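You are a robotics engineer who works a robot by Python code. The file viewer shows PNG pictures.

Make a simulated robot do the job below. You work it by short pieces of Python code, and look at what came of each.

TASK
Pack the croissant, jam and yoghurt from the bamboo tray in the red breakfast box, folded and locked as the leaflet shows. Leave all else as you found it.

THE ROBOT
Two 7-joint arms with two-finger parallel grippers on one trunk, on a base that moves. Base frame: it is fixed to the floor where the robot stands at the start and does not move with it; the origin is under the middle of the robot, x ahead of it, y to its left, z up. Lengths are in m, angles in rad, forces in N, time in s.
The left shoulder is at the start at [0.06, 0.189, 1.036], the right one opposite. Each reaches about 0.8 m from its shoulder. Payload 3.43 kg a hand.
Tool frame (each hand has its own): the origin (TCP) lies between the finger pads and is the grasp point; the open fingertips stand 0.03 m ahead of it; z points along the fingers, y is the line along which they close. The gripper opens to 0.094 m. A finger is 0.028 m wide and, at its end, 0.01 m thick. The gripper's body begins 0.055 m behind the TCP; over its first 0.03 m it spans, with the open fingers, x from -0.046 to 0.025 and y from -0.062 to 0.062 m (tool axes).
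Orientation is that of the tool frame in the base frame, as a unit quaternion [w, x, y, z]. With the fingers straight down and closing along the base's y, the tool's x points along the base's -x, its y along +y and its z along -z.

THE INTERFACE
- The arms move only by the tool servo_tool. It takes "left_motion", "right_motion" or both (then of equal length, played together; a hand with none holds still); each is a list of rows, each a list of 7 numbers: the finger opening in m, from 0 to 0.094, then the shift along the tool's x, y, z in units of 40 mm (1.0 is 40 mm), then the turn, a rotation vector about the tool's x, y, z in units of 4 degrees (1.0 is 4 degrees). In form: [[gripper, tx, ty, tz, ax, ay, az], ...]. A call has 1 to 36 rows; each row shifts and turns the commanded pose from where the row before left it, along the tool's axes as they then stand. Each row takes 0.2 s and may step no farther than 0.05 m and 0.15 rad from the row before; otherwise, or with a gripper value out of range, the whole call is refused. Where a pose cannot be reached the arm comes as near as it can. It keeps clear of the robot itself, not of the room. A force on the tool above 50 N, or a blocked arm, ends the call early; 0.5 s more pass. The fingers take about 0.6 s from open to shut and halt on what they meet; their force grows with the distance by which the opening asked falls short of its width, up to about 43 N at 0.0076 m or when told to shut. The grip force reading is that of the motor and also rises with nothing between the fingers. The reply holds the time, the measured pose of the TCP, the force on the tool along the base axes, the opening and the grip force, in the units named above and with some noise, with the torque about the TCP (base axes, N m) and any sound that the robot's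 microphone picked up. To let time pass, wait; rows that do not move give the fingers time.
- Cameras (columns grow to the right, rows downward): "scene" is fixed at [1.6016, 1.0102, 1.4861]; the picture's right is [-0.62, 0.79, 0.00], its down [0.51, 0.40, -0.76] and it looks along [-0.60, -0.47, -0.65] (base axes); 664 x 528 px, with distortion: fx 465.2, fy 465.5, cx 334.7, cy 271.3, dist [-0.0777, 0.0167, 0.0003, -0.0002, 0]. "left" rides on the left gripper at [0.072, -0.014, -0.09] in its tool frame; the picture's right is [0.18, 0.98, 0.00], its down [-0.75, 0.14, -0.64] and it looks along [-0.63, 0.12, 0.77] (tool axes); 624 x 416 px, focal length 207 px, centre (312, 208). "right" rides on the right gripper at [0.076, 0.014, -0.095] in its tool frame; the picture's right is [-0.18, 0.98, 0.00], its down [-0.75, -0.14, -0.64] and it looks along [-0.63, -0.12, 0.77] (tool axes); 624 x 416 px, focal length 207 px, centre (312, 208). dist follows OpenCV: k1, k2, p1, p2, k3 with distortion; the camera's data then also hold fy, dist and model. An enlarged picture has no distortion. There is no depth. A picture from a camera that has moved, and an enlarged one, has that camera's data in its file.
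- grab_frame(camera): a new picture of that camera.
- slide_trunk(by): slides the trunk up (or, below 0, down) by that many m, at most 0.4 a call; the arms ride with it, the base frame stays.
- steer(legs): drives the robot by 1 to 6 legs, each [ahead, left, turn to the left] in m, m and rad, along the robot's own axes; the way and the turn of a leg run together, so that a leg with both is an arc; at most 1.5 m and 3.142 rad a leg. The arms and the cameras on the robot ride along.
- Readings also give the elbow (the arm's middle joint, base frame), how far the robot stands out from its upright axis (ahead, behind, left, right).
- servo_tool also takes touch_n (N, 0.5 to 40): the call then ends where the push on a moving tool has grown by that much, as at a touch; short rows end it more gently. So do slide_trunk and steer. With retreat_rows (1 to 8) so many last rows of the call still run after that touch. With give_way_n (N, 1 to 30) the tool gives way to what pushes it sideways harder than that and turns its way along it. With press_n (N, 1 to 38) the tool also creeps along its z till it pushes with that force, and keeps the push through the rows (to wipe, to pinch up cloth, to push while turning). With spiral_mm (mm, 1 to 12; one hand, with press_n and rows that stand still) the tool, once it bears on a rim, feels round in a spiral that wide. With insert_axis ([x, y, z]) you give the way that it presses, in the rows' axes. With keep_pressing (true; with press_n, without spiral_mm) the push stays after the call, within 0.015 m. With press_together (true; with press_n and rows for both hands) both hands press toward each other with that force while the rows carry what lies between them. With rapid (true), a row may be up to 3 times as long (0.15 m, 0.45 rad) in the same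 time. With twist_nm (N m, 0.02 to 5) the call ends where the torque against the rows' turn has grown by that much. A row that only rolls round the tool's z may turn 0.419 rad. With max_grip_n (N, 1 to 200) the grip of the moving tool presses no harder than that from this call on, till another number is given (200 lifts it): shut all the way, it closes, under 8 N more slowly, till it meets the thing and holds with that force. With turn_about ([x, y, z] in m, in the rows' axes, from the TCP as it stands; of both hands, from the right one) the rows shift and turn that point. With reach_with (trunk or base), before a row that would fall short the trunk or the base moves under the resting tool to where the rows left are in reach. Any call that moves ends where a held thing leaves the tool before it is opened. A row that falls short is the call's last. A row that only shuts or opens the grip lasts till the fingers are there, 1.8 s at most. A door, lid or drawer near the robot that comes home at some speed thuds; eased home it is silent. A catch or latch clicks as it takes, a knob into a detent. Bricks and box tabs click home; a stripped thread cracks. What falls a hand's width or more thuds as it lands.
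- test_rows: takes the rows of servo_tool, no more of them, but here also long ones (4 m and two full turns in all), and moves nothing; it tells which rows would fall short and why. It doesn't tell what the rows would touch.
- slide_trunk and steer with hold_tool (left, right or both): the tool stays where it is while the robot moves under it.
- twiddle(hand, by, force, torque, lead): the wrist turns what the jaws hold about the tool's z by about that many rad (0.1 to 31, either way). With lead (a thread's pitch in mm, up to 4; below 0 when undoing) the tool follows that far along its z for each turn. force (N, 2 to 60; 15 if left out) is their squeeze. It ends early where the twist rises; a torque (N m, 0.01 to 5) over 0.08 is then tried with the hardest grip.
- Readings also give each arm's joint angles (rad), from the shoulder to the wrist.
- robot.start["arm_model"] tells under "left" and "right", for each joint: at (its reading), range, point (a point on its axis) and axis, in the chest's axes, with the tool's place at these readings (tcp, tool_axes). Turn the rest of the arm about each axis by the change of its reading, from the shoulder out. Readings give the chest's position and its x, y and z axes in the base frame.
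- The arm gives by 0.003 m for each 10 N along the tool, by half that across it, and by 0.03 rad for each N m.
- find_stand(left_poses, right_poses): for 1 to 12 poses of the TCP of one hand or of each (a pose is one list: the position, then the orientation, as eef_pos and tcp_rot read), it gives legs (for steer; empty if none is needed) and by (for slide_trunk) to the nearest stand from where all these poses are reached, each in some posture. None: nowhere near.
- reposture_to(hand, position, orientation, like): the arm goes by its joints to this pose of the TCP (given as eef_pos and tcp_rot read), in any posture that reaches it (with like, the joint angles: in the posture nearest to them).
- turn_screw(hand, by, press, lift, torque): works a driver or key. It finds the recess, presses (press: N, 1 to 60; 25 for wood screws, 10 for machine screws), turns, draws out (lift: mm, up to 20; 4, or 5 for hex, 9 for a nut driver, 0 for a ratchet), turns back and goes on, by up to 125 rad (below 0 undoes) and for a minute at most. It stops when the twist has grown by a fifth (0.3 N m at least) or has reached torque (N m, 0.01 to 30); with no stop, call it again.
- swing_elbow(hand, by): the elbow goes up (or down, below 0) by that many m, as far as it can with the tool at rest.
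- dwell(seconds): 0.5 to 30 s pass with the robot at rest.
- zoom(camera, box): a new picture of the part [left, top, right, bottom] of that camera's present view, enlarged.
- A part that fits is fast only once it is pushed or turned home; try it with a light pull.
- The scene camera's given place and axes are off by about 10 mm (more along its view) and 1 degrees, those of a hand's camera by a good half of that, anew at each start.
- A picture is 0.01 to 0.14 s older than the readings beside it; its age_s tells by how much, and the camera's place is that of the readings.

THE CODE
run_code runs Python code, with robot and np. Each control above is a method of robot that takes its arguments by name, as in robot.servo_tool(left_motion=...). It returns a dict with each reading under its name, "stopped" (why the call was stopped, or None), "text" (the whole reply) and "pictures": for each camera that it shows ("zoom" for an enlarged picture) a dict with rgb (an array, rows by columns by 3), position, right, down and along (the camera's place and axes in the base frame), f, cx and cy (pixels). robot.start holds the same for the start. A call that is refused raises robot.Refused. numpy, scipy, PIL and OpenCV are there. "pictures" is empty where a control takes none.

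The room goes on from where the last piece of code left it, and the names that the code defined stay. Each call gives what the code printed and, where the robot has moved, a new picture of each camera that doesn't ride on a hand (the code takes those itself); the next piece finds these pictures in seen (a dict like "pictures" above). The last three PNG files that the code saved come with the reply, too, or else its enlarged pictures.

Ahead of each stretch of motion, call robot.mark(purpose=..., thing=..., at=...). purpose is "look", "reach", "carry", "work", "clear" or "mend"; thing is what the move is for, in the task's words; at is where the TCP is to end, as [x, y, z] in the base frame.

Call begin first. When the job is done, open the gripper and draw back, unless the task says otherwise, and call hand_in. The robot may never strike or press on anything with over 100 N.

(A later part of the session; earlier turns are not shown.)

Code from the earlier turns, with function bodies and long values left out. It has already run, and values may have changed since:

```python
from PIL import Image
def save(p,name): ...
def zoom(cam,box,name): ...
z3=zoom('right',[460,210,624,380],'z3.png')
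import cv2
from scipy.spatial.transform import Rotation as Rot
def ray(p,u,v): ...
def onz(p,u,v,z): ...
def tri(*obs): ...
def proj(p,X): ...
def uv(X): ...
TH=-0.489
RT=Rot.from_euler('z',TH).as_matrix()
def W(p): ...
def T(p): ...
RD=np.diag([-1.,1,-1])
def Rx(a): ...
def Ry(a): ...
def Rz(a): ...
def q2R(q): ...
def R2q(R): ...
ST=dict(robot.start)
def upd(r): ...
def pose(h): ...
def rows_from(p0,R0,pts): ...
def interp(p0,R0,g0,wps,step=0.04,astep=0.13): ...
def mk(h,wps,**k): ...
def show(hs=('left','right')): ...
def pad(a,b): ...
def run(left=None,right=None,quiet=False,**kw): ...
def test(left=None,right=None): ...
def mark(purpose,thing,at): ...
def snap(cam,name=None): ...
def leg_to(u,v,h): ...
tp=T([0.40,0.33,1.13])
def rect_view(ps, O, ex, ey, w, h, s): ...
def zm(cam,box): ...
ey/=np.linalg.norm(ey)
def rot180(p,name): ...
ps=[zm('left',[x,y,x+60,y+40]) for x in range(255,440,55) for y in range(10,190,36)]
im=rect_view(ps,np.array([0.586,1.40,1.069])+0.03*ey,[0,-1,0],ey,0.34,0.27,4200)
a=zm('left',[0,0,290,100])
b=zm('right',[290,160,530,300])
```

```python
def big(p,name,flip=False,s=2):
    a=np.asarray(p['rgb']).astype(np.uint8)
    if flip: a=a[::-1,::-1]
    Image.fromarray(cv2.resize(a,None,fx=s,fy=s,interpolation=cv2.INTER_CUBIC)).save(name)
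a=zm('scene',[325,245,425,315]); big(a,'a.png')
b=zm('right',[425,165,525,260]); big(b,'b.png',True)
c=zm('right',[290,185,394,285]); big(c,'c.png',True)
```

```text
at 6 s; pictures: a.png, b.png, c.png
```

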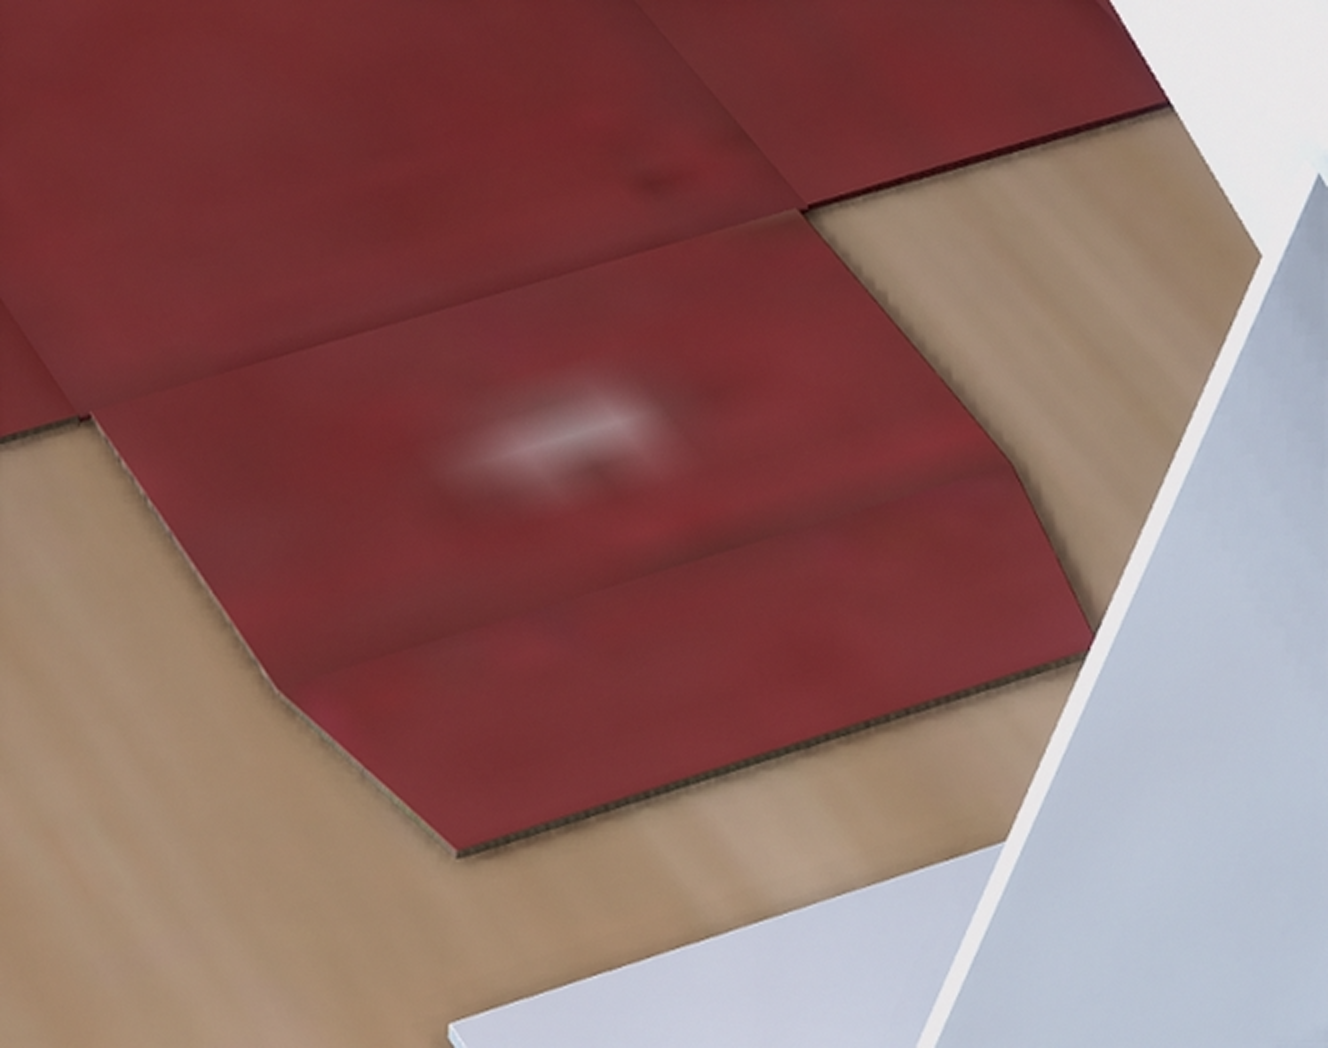

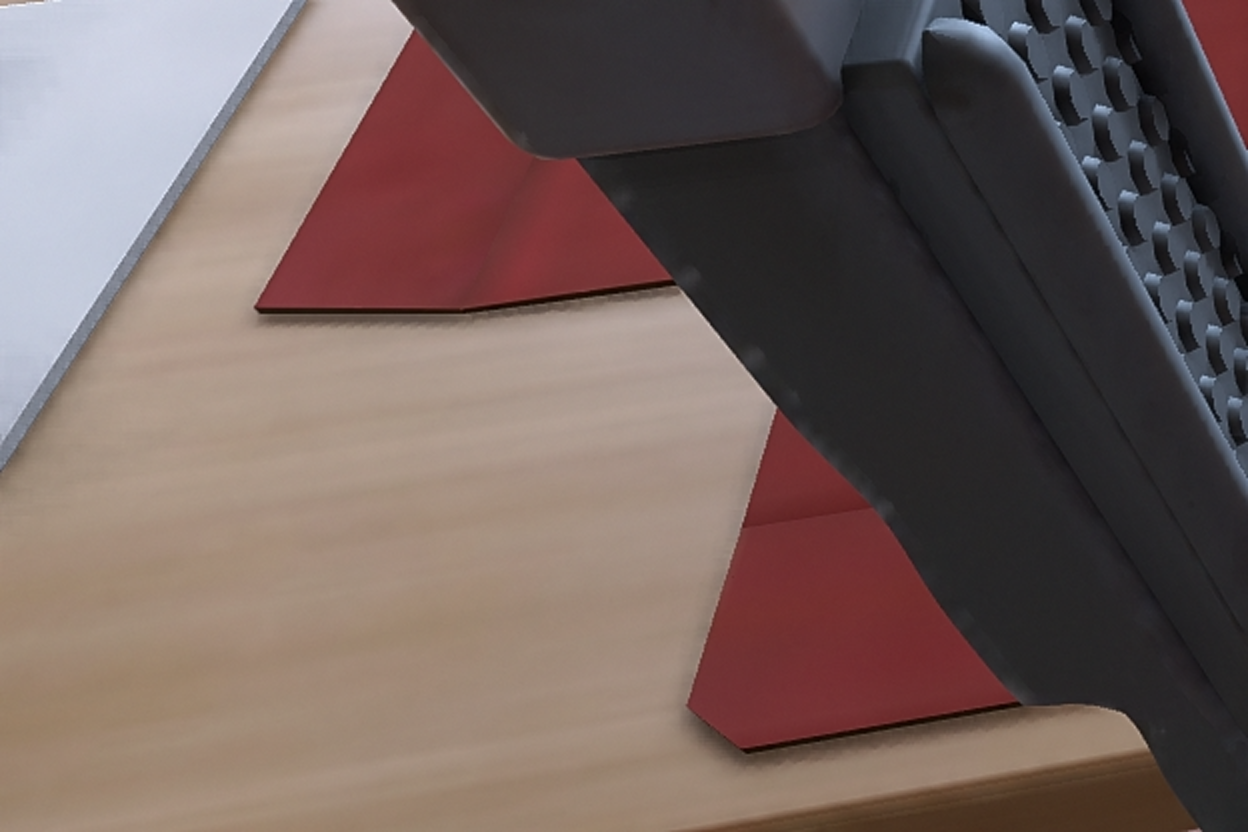

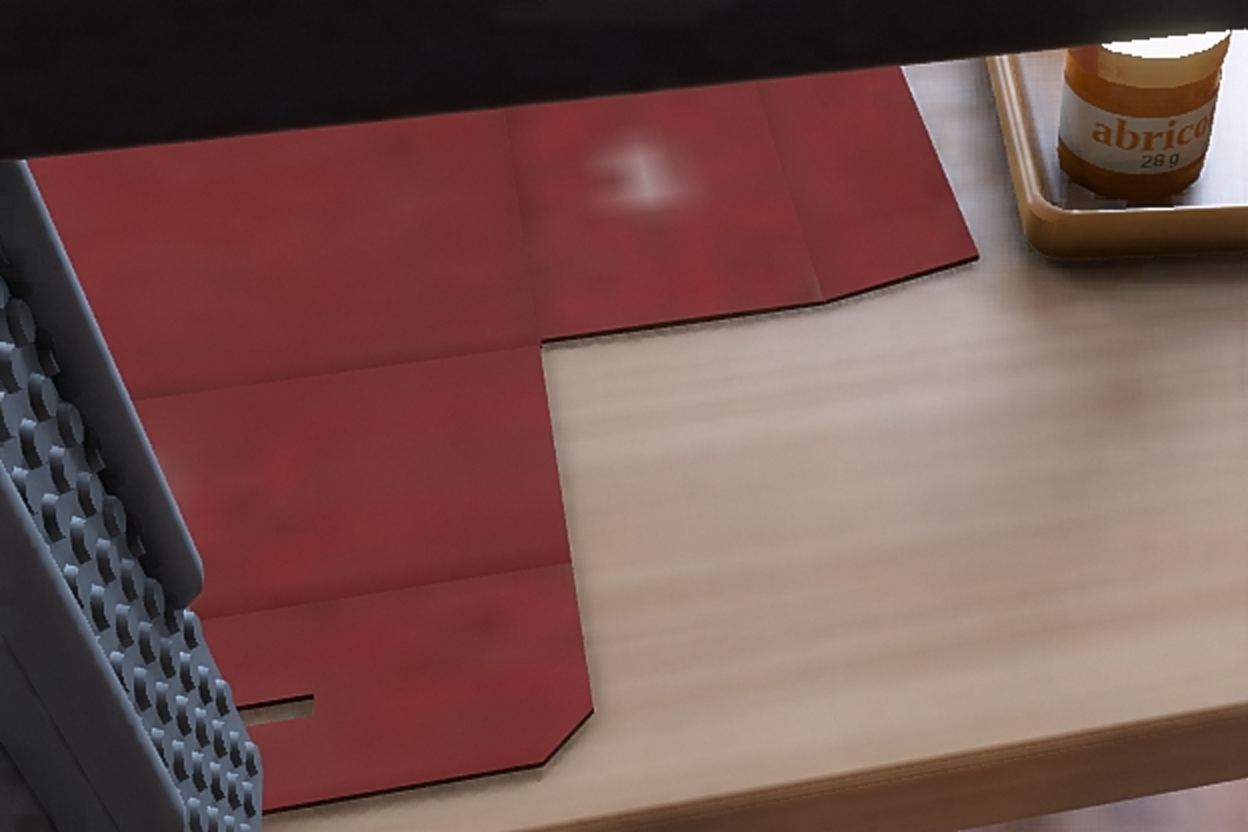

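```python
def top(ps,z,u0=0.32,u1=0.88,v0=0.34,v1=1.08,s=1800,grid=0.05):
    im=rect_view(ps,np.array([u1,v1,z]),[0,-1,0],[-1,0,0],v1-v0,u1-u0,s)
    if grid:
        for v in np.arange(np.ceil(v0/grid)*grid,v1,grid):
            x=int(round((v1-v)*s)); cv2.line(im,(x,0),(x,14),(0,255,255),1); cv2.putText(im,'%.2f'%v,(x-16,28),0,0.45,(0,255,255),1)
            for u in np.arange(np.ceil(u0/grid)*grid,u1,grid): cv2.drawMarker(im,(x,int(round((u1-u)*s))),(0,255,255),0,5)
        for u in np.arange(np.ceil(u0/grid)*grid,u1,grid):
            y=int(round((u1-u)*s)); cv2.putText(im,'%.2f'%u,(2,y+4),0,0.45,(0,255,255),1)
    return im
SZ=[zm('scene',[x,y,x+120,y+95]) for x in(200,300,340) for y in(140,220)]
Image.fromarray(top(SZ,0.808)).save('a.png')
RZ=[zm('right',[x,y,x+120,y+80]) for x in(220,320,420) for y in(160,230)]
Image.fromarray(top(RZ,0.808)).save('b.png')
LZ=[zm('left',[x,y,x+120,y+80]) for x in(0,100,200) for y in(0,)]
Image.fromarray(top(LZ,0.808)).save('c.png')
```

```text
at 6 s; pictures: a.png, b.png, c.png
```

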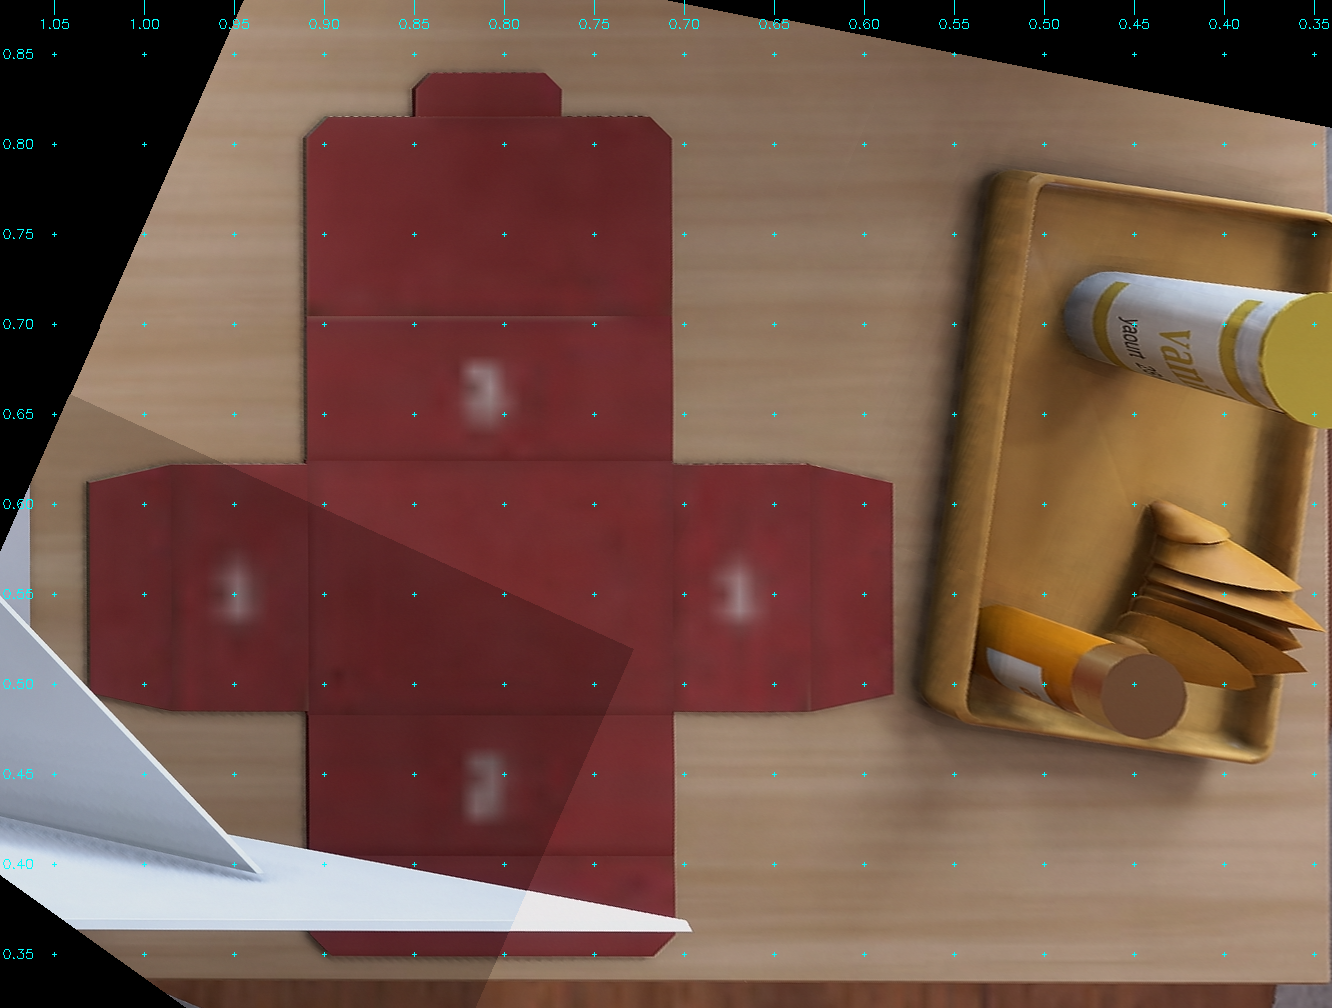

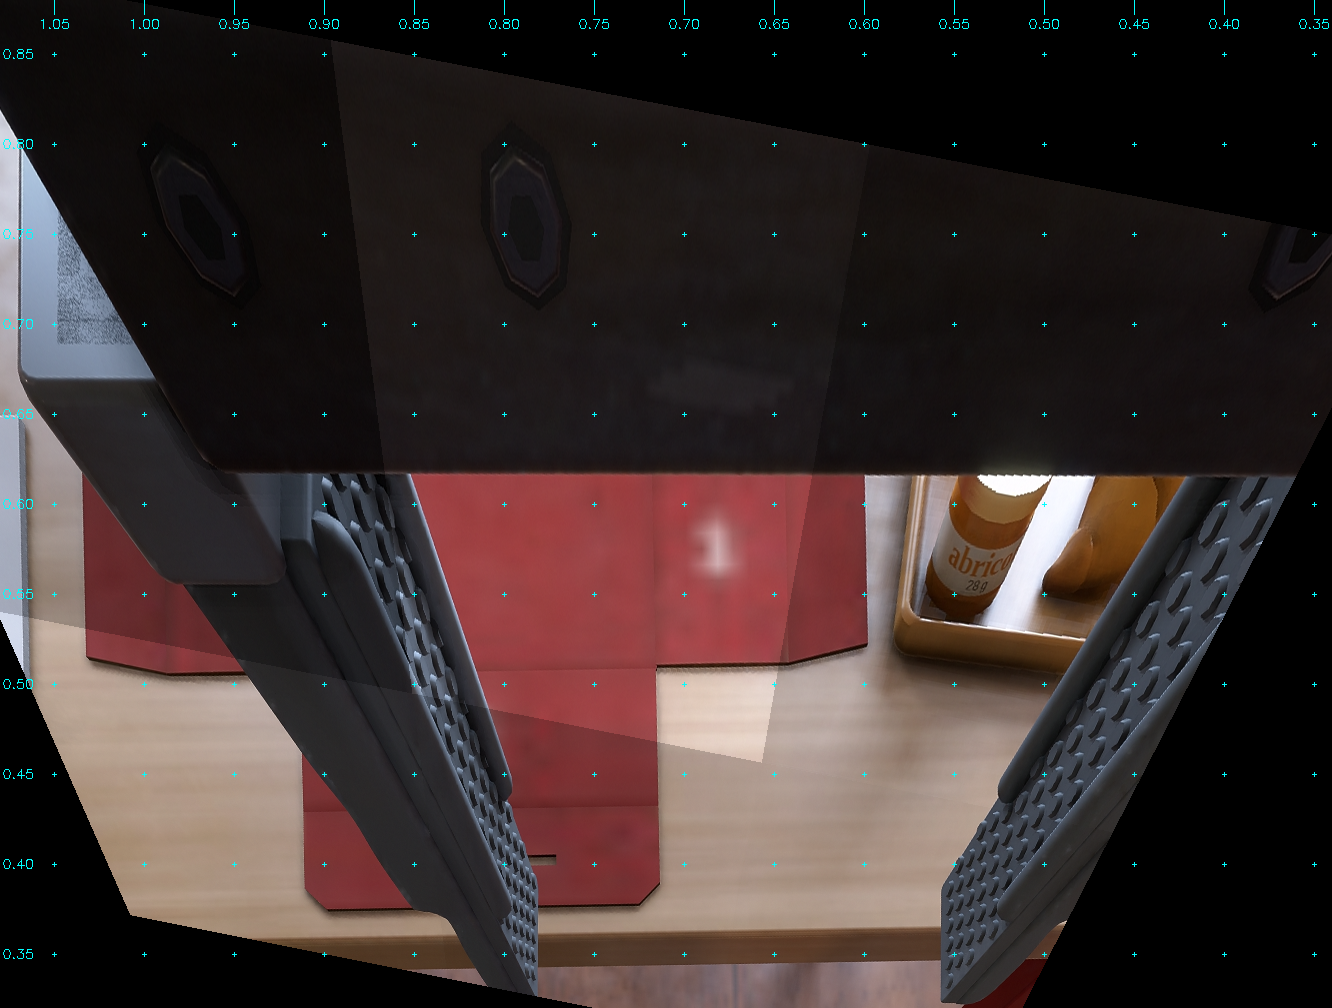

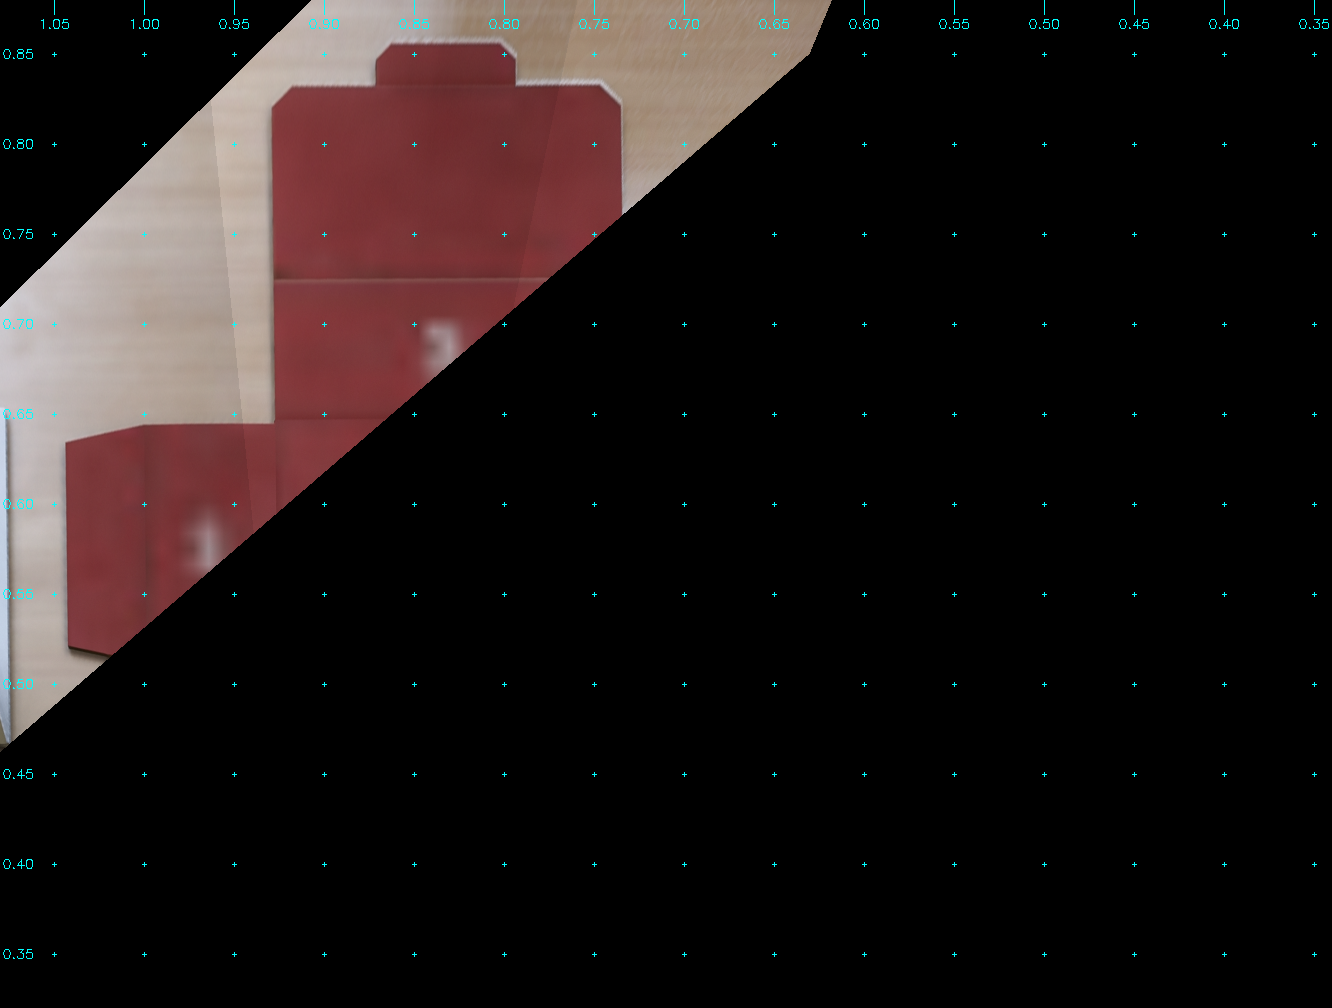

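```python
b=ST['robot x, y, heading']; B=T([b[0],b[1],0]); hd=np.degrees(b[2]-TH)
def rob(p): return B+Rz(hd)@np.array(p)
wl=[(rob([0.38,0.17,1.06]),Rz(hd)@Rz(-10)@Ry(-10)@RD,0.094)]
wr=[(rob([0.43,-0.27,1.00]),Rz(hd)@RD,0.094)]
ml,mr=mk('left',wl),mk('right',wr)
test(ml,mr)
mark('reach','jam',[0.55,0.51,1.0])
run(ml,mr)
upd(robot.steer(legs=[leg_to(0.12,0.78,0)])); show()
L2=snap('left','l.png'); R2=snap('right','r.png')
```

```text
every row is in reach
left p [0.2684 0.851  1.062 ] z [ 0.166 -0.034 -0.986] y [ 0.192  0.981 -0.001] F [-0.7  0.4  0.6] w 0.0941 gf 0.2 q [-0.047, -0.084, 0.119, 2.012, 0.028, 0.923, -0.145] elb [-0.019  0.873  1.358]
right p [0.3079 0.4223 1.0007] z [ 0.  0. -1.] y [0.014 1.    0.   ] F [-0.1  0.5 -0.6] w 0.0941 gf 0.1 q [0.19, 0.188, 0.236, 1.74, -0.002, 0.977, -0.19] elb [0.069 0.473 1.328]
t 8.5 base [-0.1131  0.6883] -0.015 chest z 1.0405 stopped None
  >> right hand out of reach, approached as far as the arm can: row 8 (row 8: joint 6 at its end (1 is at the shoulder); short by 0.012 m and 0.0 rad)
  >> left joints allow a turn about the tool's z of: [2.793, -3.142]
  >> right joints allow a turn about the tool's z of: [3.142, -2.793]
left p [0.5045 0.9522 1.0609] z [ 0.168 -0.028 -0.985] y [0.173 0.985 0.002] F [0.3 0.3 0.1] w 0.0941 gf 0.0 q [-0.047, -0.084, 0.119, 2.012, 0.028, 0.923, -0.145] elb [0.213 0.968 1.358]
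right p [0.5533 0.5232 0.999 ] z [-0.004 -0.001 -1.   ] y [-0.006  1.    -0.001] F [0.1 0.5 0.1] w 0.0941 gf 0.1 q [0.19, 0.19, 0.236, 1.738, -0.002, 0.979, -0.19] elb [0.313 0.569 1.329]
t 10.8 base [0.1241 0.782 ] 0.009 chest z 1.0409 stopped None
at 11 s; pictures: scene, l.png, r.png
```

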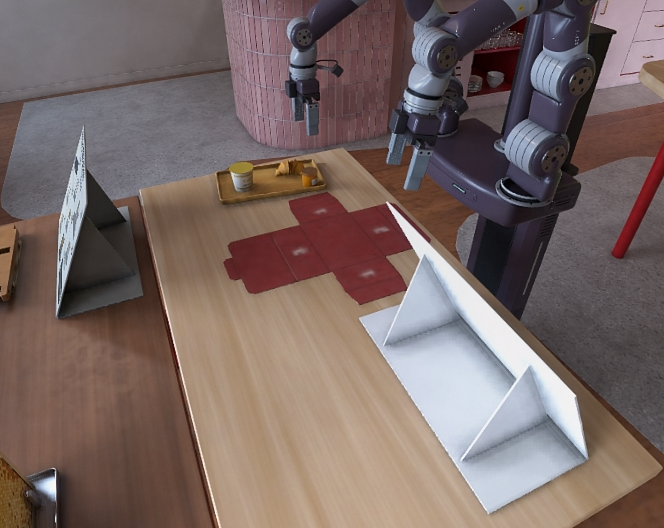

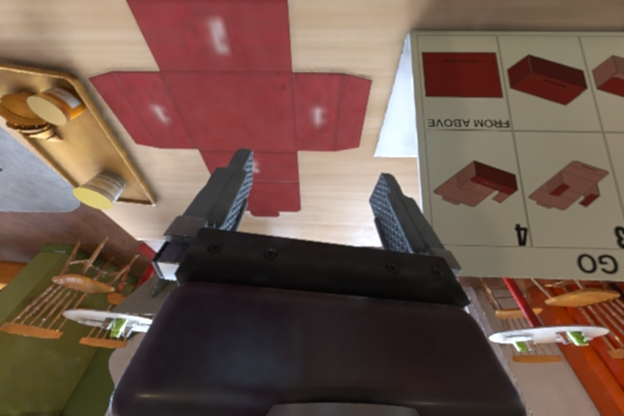

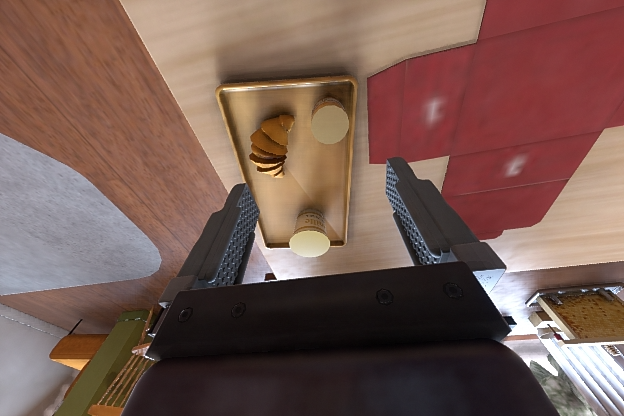

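```python
def tiles(cam,x0,y0,x1,y1,w=150):
    h=w*2//3; out=[]
    for x in np.arange(x0,x1-1,w-6):
        for y in np.arange(y0,y1-1,h-6):
            x_=int(min(x,624-w)); y_=int(min(y,416-h)); out.append(zm(cam,[x_,y_,x_+w,y_+h]))
    return out
LZ2=tiles('left',0,0,420,230); RZ2=tiles('right',200,0,624,260)
Image.fromarray(top(LZ2,0.804)).save('a.png'); Image.fromarray(top(RZ2,0.804)).save('b.png')
c=zm('right',[200,70,380,270]); big(c,'c.png',True)
```

```text
at 11 s; pictures: a.png, b.png, c.png
```

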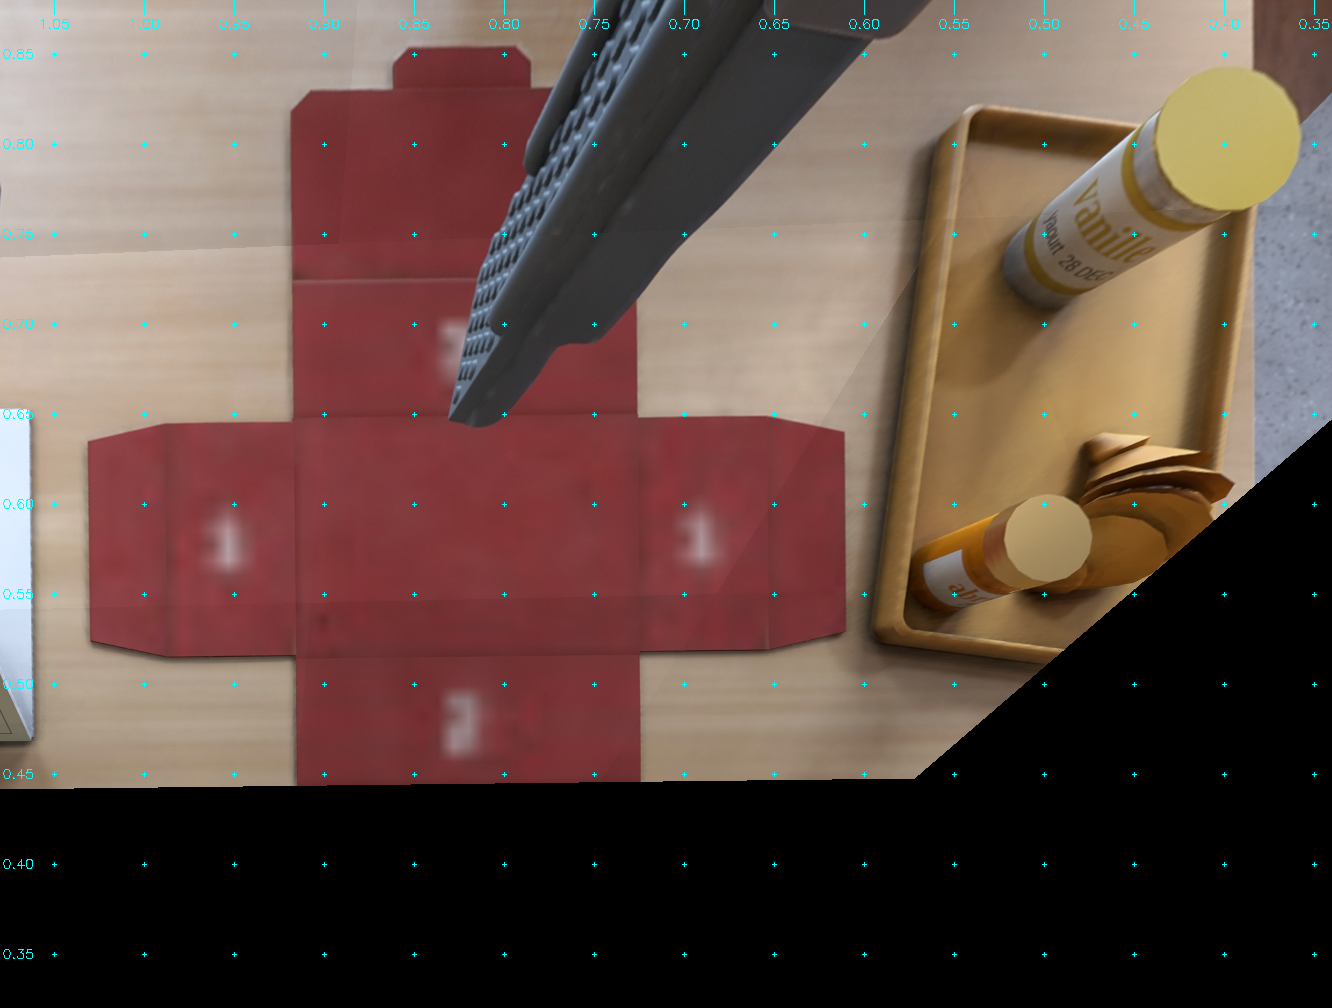

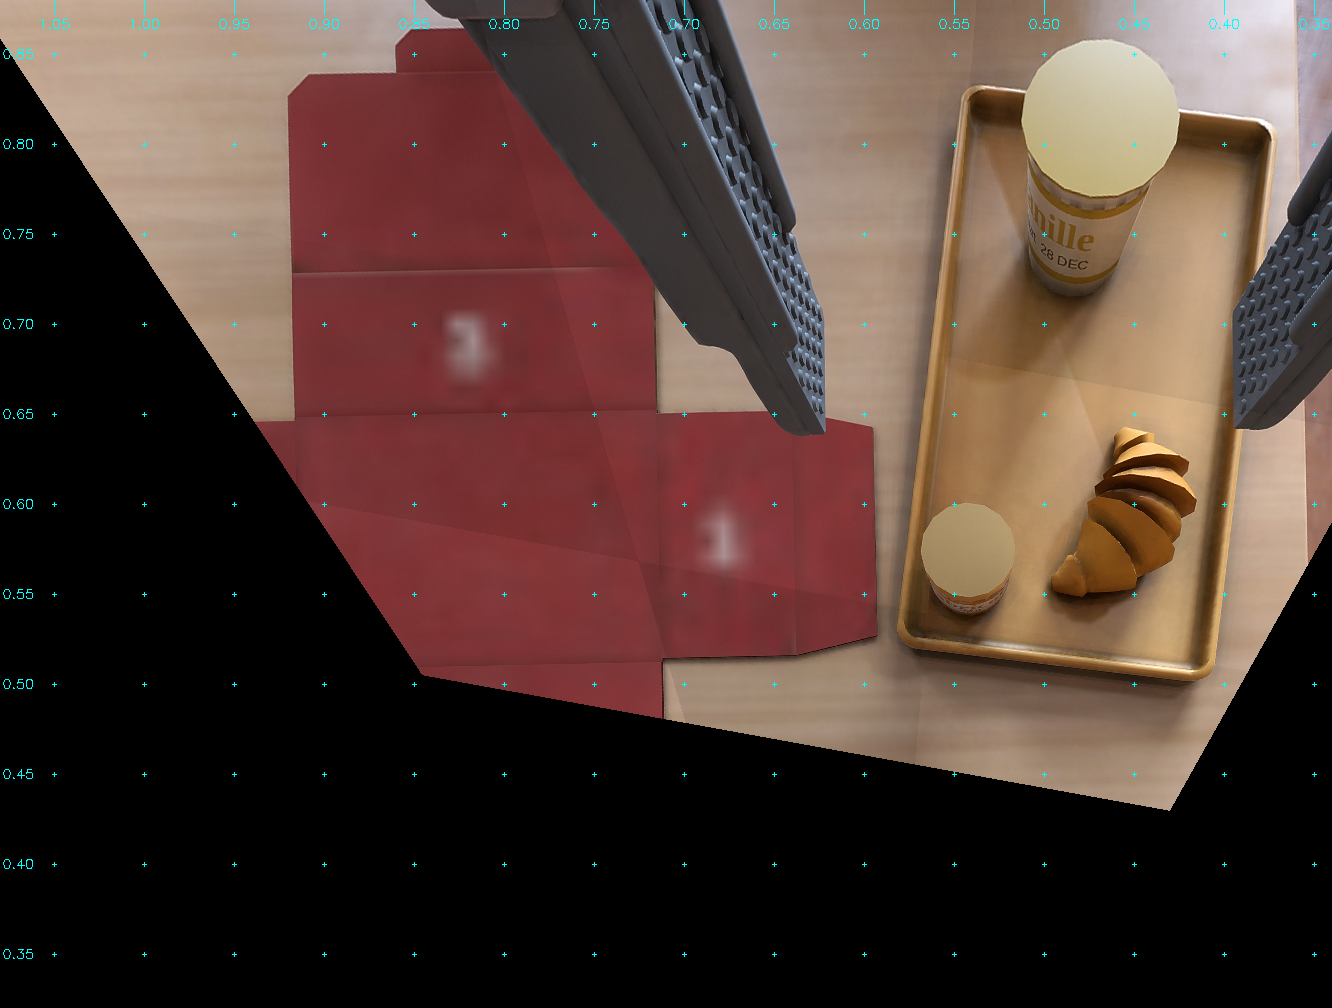

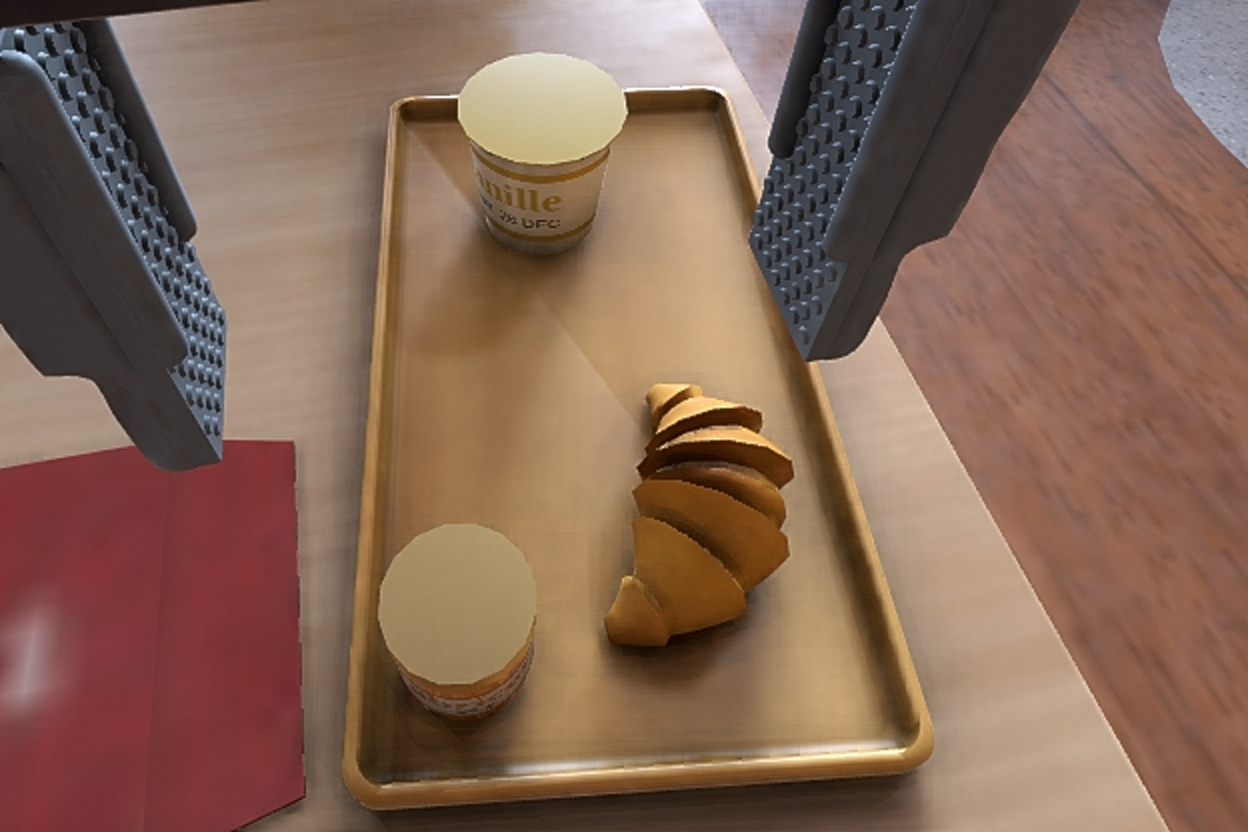

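```python
FLa=zm('left',[190,135,294,235]);FLb=zm('left',[340,155,444,255]);FRa=zm('right',[190,165,294,265]);FRb=zm('right',[350,140,454,240])
print(FLa['rgb'].shape)
Image.fromarray(np.vstack([np.hstack([FLa['rgb'],FLb['rgb']]),np.hstack([FRa['rgb'],FRb['rgb']])]).astype(np.uint8)).save('a.png')
for p in (FLa,FLb,FRa,FRb): print(p['f'],p['cx'],p['cy'],p['position'],p['along'])
```

```text
(416, 624, 3)
861.8 603.2 303.7 [0.8159 0.6459 1.1396] [ 0.6657 -0.3699 -0.6481]
861.8 -20.8 220.5 [0.8159 0.6459 1.1396] [ 0.6657 -0.3699 -0.6481]
861.8 603.2 178.9 [0.6724 0.2489 1.0956] [ 0.5012 -0.3968 -0.769 ]
861.8 -62.4 282.9 [0.6724 0.2489 1.0956] [ 0.5012 -0.3968 -0.769 ]
at 11 s; pictures: a.png
```

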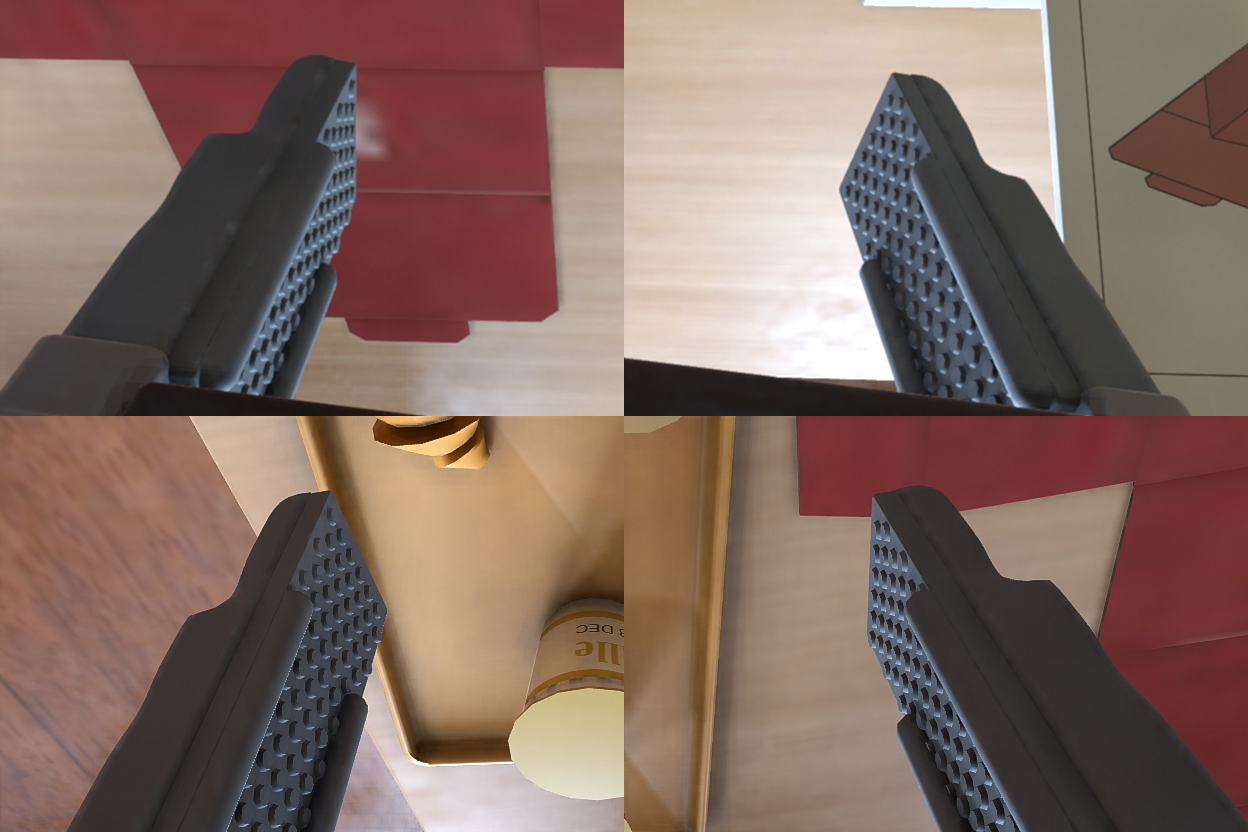

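```python
from scipy.optimize import least_squares
def camRT(p): return np.array(p['position'],float), np.stack([p['right'],p['down'],p['along']],1).astype(float)
def cdir_top(p,x,y,z):
    o,Rc=camRT(p); d=Rc.T@(W([0.88-y/1800,1.08-x/1800,z])-o); return d/np.linalg.norm(d)
def cdir_px(p,u,v):
    d=np.array([(u-p['cx'])/p['f'],(v-p['cy'])/p['f'],1]); return d/np.linalg.norm(d)
dn=['a','b','hs','fs','ts','hf','ff','c','hb','ll','tw','tl','tc']
d0=np.array([0.07,0.1,0.076,0.046,0.06,0.079,0.056,0.012,0.08,0.111,0.041,0.025,0.009])
def model(D):
    a,b,hs,fs,ts,hf,ff,c,hb,ll,tw,tl,tc=D; M={}
    for s,k in((1,'L'),(-1,'R')):
        M['F'+k]=(-a,s*b); M['B'+k]=(a,s*b)
        M['tipB'+k]=(ts,s*(b+hs+fs)); M['tipF'+k]=(-ts,s*(b+hs+fs))
        M['crB'+k]=(a-0.0015,s*(b+hs)); M['crF'+k]=(-a+0.0015,s*(b+hs))
        M['lid1'+k]=(a+hb+ll-c,s*b); M['lid2'+k]=(a+hb+ll,s*(b-c)); M['lidc'+k]=(a+hb,s*b)
        M['tabr'+k]=(a+hb+ll,s*tw); M['tabt'+k]=(a+hb+ll+tl,s*(tw-tc))
        M['ff1'+k]=(-a-hf-ff+c,s*b); M['ff2'+k]=(-a-hf-ff,s*(b-c)); M['ffc'+k]=(-a-hf,s*b)
    return M
OBS=[ # cam, stand, pic, z, obs
('left',2,LZ2[0],0.804,dict(FL=(296,658),FR=(640,653),BR=(638,415),BL=(294,420),tipBL=(88,441),tipFL=(91,641),tipBR=(844,432),tipFR=(846,632),crBL=(166,423),crFL=(168,657),crBR=(769,416),crFR=(770,650),lid1L=(291,112),lid2L=(311,90),lidcL=(293,281),tabrL=(393,89),tabrR=(531,88),tabtL=(408,48),tabtR=(516,46))),
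('right',2,RZ2[0],0.804,dict(FR=(662,660),BR=(658,411),BL=(295,418),tipBR=(873,427),tipFR=(877,635),crFR=(797,655),lid1L=(288,96),lid2L=(308,74),lidcL=(292,274),tabrL=(396,72),tabtL=(411,30))),
('scene',None,SZ[0],0.808,dict(FL=(308,713),FR=(674,713),BR=(673,462),BL=(308,462),tipBL=(90,483),tipBR=(892,483),tipFR=(893,693),lid1L=(307,137),lid2L=(327,117),lid2R=(650,117),lid1R=(671,138),lidcL=(308,317),tabrL=(416,116),tabrR=(561,116),tabtL=(431,73),tabtR=(546,73),ff2L=(329,955),ff2R=(654,955))),
('right',1,RZ[0],0.808,dict(FR=(657,667),tipFR=(867,644),tipFL=(86,657),ff1L=(305,888),ff2L=(328,909),ff2R=(639,904),ff1R=(659,883),ffcR=(658,805),ffcL=(303,811))),
('left',1,LZ[0],0.808,dict(BL=(275,422),tipBL=(66,442),tipFL=(69,646),lid1L=(272,106),lid2L=(291,87),lid2R=(601,86),lid1R=(621,105),tabrL=(376,85),tabrR=(516,85),lidcL=(274,281)))]
OB=[(c,s,camRT(p),{k:cdir_top(p,x,y,z) for k,(x,y) in o.items()}) for c,s,p,z,o in OBS]
OB.append(('right',0,camRT(z3),{k:cdir_px(z3,*x) for k,x in dict(FL=(484,175),BL=(365,232),tipFL=(553,195),tipBL=(447,241),ff2R=(484,56)).items()}))
# nominal mounts in tool frame
MNT={}
for h,p in(('left',L2),('right',R2)):
    o,Rc=camRT(p); Rt=q2R(ST[h+'_tcp_rot']); MNT[h]=(Rt.T@(o-np.array(ST[h+'_eef_pos'])),Rt.T@Rc); print(h,MNT[h])
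MNT['left']=(np.array([0.072,-0.014,-0.09]),MNT['left'][1]); MNT['right']=(np.array([0.076,0.014,-0.095]),MNT['right'][1])
FING={'left':[(1,-1,cdir_px(FLa,356,65)),(-1,-1,cdir_px(FLa,354,200)),(1,1,cdir_px(FLb,270,72)),(-1,1,cdir_px(FLb,215,190))],
      'right':[(1,-1,cdir_px(FRa,330,75)),(-1,-1,cdir_px(FRa,387,194)),(1,1,cdir_px(FRb,249,79)),(-1,1,cdir_px(FRb,244,224))]}
CI={'left':0,'right':1,'scene':2}
def corr(o,Rc,e): return o+Rc@e[:3], Rc@Rot.from_rotvec(e[3:6]).as_matrix()
def unpack(x): return x[:18].reshape(3,6),x[18:22],x[22:35],x[35:41].reshape(2,3),x[41:44]
def res(x):
    E,bp,D,SE,fg=unpack(x); M=model(D); r=[]
    for c,s,(o,Rc),ob in OB:
        o,Rc=corr(o,Rc,E[CI[c]])
        if s in(0,1):
            Rs=Rot.from_euler('z',SE[s][2]).as_matrix(); o=Rs@(o-W([0.2,0.7,0]))+W([0.2,0.7,0])+np.r_[SE[s][:2],0]; Rc=Rs@Rc
        for k,d in ob.items():
            X=W(np.r_[bp[:2],bp[3]]+Rz(np.degrees(bp[2]))@np.r_[M[k],0]); q=Rc.T@(X-o); dist=np.linalg.norm(q)
            r+=list((q/dist-d)*dist/0.0008)
    for h in FING:
        o,Rc=corr(*MNT[h],E[CI[h]])
        for sx,sy,d in FING[h]:
            q=Rc.T@(np.array([sx*fg[0],sy*fg[1],fg[2]])-o); dist=np.linalg.norm(q); r+=list((q/dist-d)*dist/0.0004)
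    for i in(0,1): r+=list(E[i][:3]/0.004)+list(E[i][3:]/0.008)
    r+=list(E[2][:3]/0.012)+list(E[2][3:]/0.015)
    r+=list((SE/np.array([0.002,0.002,0.002])).ravel())
    r+=[(fg[0]-0.012)/0.003,(fg[1]-0.047)/0.001,(fg[2]-0.03)/0.001]
    return np.array(r)
x0=np.r_[np.zeros(18),0.58,0.815,0,0.80,d0,np.zeros(6),0.012,0.047,0.03]
sol=least_squares(res,x0,x_scale=0.001); E,bp,D,SE,fg=unpack(sol.x)
sd=np.sqrt(np.diag(np.linalg.inv(sol.jac.T@sol.jac)))
print('cost',sol.cost,len(sol.fun)); print(E);print('blank',bp,sd[18:22]);print(dict(zip(dn,D.round(4))));print(SE,fg)
```

```text
left (array([ 0.0719, -0.0138, -0.0923]), array([[ 0.1848, -0.7534, -0.6311],
       [ 0.9828,  0.1433,  0.1167],
       [ 0.0025, -0.6418,  0.7669]]))
right (array([ 0.0769,  0.0128, -0.0963]), array([[-0.1845, -0.7535, -0.6311],
       [ 0.9829, -0.1417, -0.1181],
       [-0.0005, -0.642 ,  0.7667]]))
cost 31.309169361893236 267
[[-0.0022  0.003  -0.0164  0.0071  0.0004 -0.0003]
 [-0.0026 -0.0075  0.0005 -0.0028 -0.006   0.0033]
 [-0.0095  0.0112  0.0023 -0.004  -0.0087 -0.0073]]
blank [0.5774 0.8116 0.013  0.7983] [0.0006 0.0004 0.0014 0.0013]
{'a': np.float64(0.0694), 'b': np.float64(0.1004), 'hs': np.float64(0.0756), 'fs': np.float64(0.0447), 'ts': np.float64(0.0583), 'hf': np.float64(0.0782), 'ff': np.float64(0.0556), 'c': np.float64(0.0118), 'hb': np.float64(0.08), 'll': np.float64(0.1106), 'tw': np.float64(0.0402), 'tl': np.float64(0.024), 'tc': np.float64(0.0086)}
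[[-0.0007 -0.0002  0.0021]
 [-0.0017 -0.0002 -0.0001]] [0.0135 0.0469 0.0299]
at 11 s; pictures: none, as the robot has not moved
```

```python
ECAM={c:E[i].copy() for c,i in CI.items()}
def fix(p,cam):
    o,Rc=corr(*camRT(p),ECAM[cam]); q=dict(p); q['position']=o; q['right'],q['down'],q['along']=Rc[:,0],Rc[:,1],Rc[:,2]; return q
def zc(cam,box): return fix(zm(cam,box),cam)
def sc(cam): return fix(snap(cam),cam)
def tc_(cam,*a,**k): return [fix(p,cam) for p in tiles(cam,*a,**k)]
def rawray(p,x,y,z,cam):
    o,Rc=corr(*camRT(p),ECAM[cam]); return o,Rc@cdir_top(p,x,y,z)
def tri_r(rs):
    A=np.zeros((3,3));b=np.zeros(3)
    for o,d in rs: M=np.eye(3)-np.outer(d,d);A+=M;b+=M@o
    X=np.linalg.solve(A,b); return T(X),[round(float(np.linalg.norm(np.cross(X-o,d))),4) for o,d in rs]
print('yog top',tri_r([rawray(LZ2[0],1227,139,.804,'left'),rawray(RZ2[0],1101,118,.804,'right')]))
print('jam top',tri_r([rawray(LZ2[0],1047,538,.804,'left'),rawray(RZ2[0],968,550,.804,'right'),rawray(SZ[0],1143,695,.808,'scene')]))
Rf=[fix(p,'right') for p in RZ2]; Lf=[fix(p,'left') for p in LZ2]; Sf=[fix(p,'scene') for p in SZ]
ims=[np.hstack([top(P,z,0.49,0.80,0.40,0.60,2000,0.02) for P in (Rf,Lf,Sf)]) for z in (0.822,)]
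Image.fromarray(np.vstack(ims)).save('a.png')
SC=zc('scene',[265,150,335,195]); big(SC,'b.png')
```

```text
yog top (array([0.7329, 0.4794, 0.8649]), [0.0002, 0.0002])
jam top (array([0.5534, 0.5381, 0.8465]), [0.0001, 0.0003, 0.0001])
at 11 s; pictures: a.png, b.png
```

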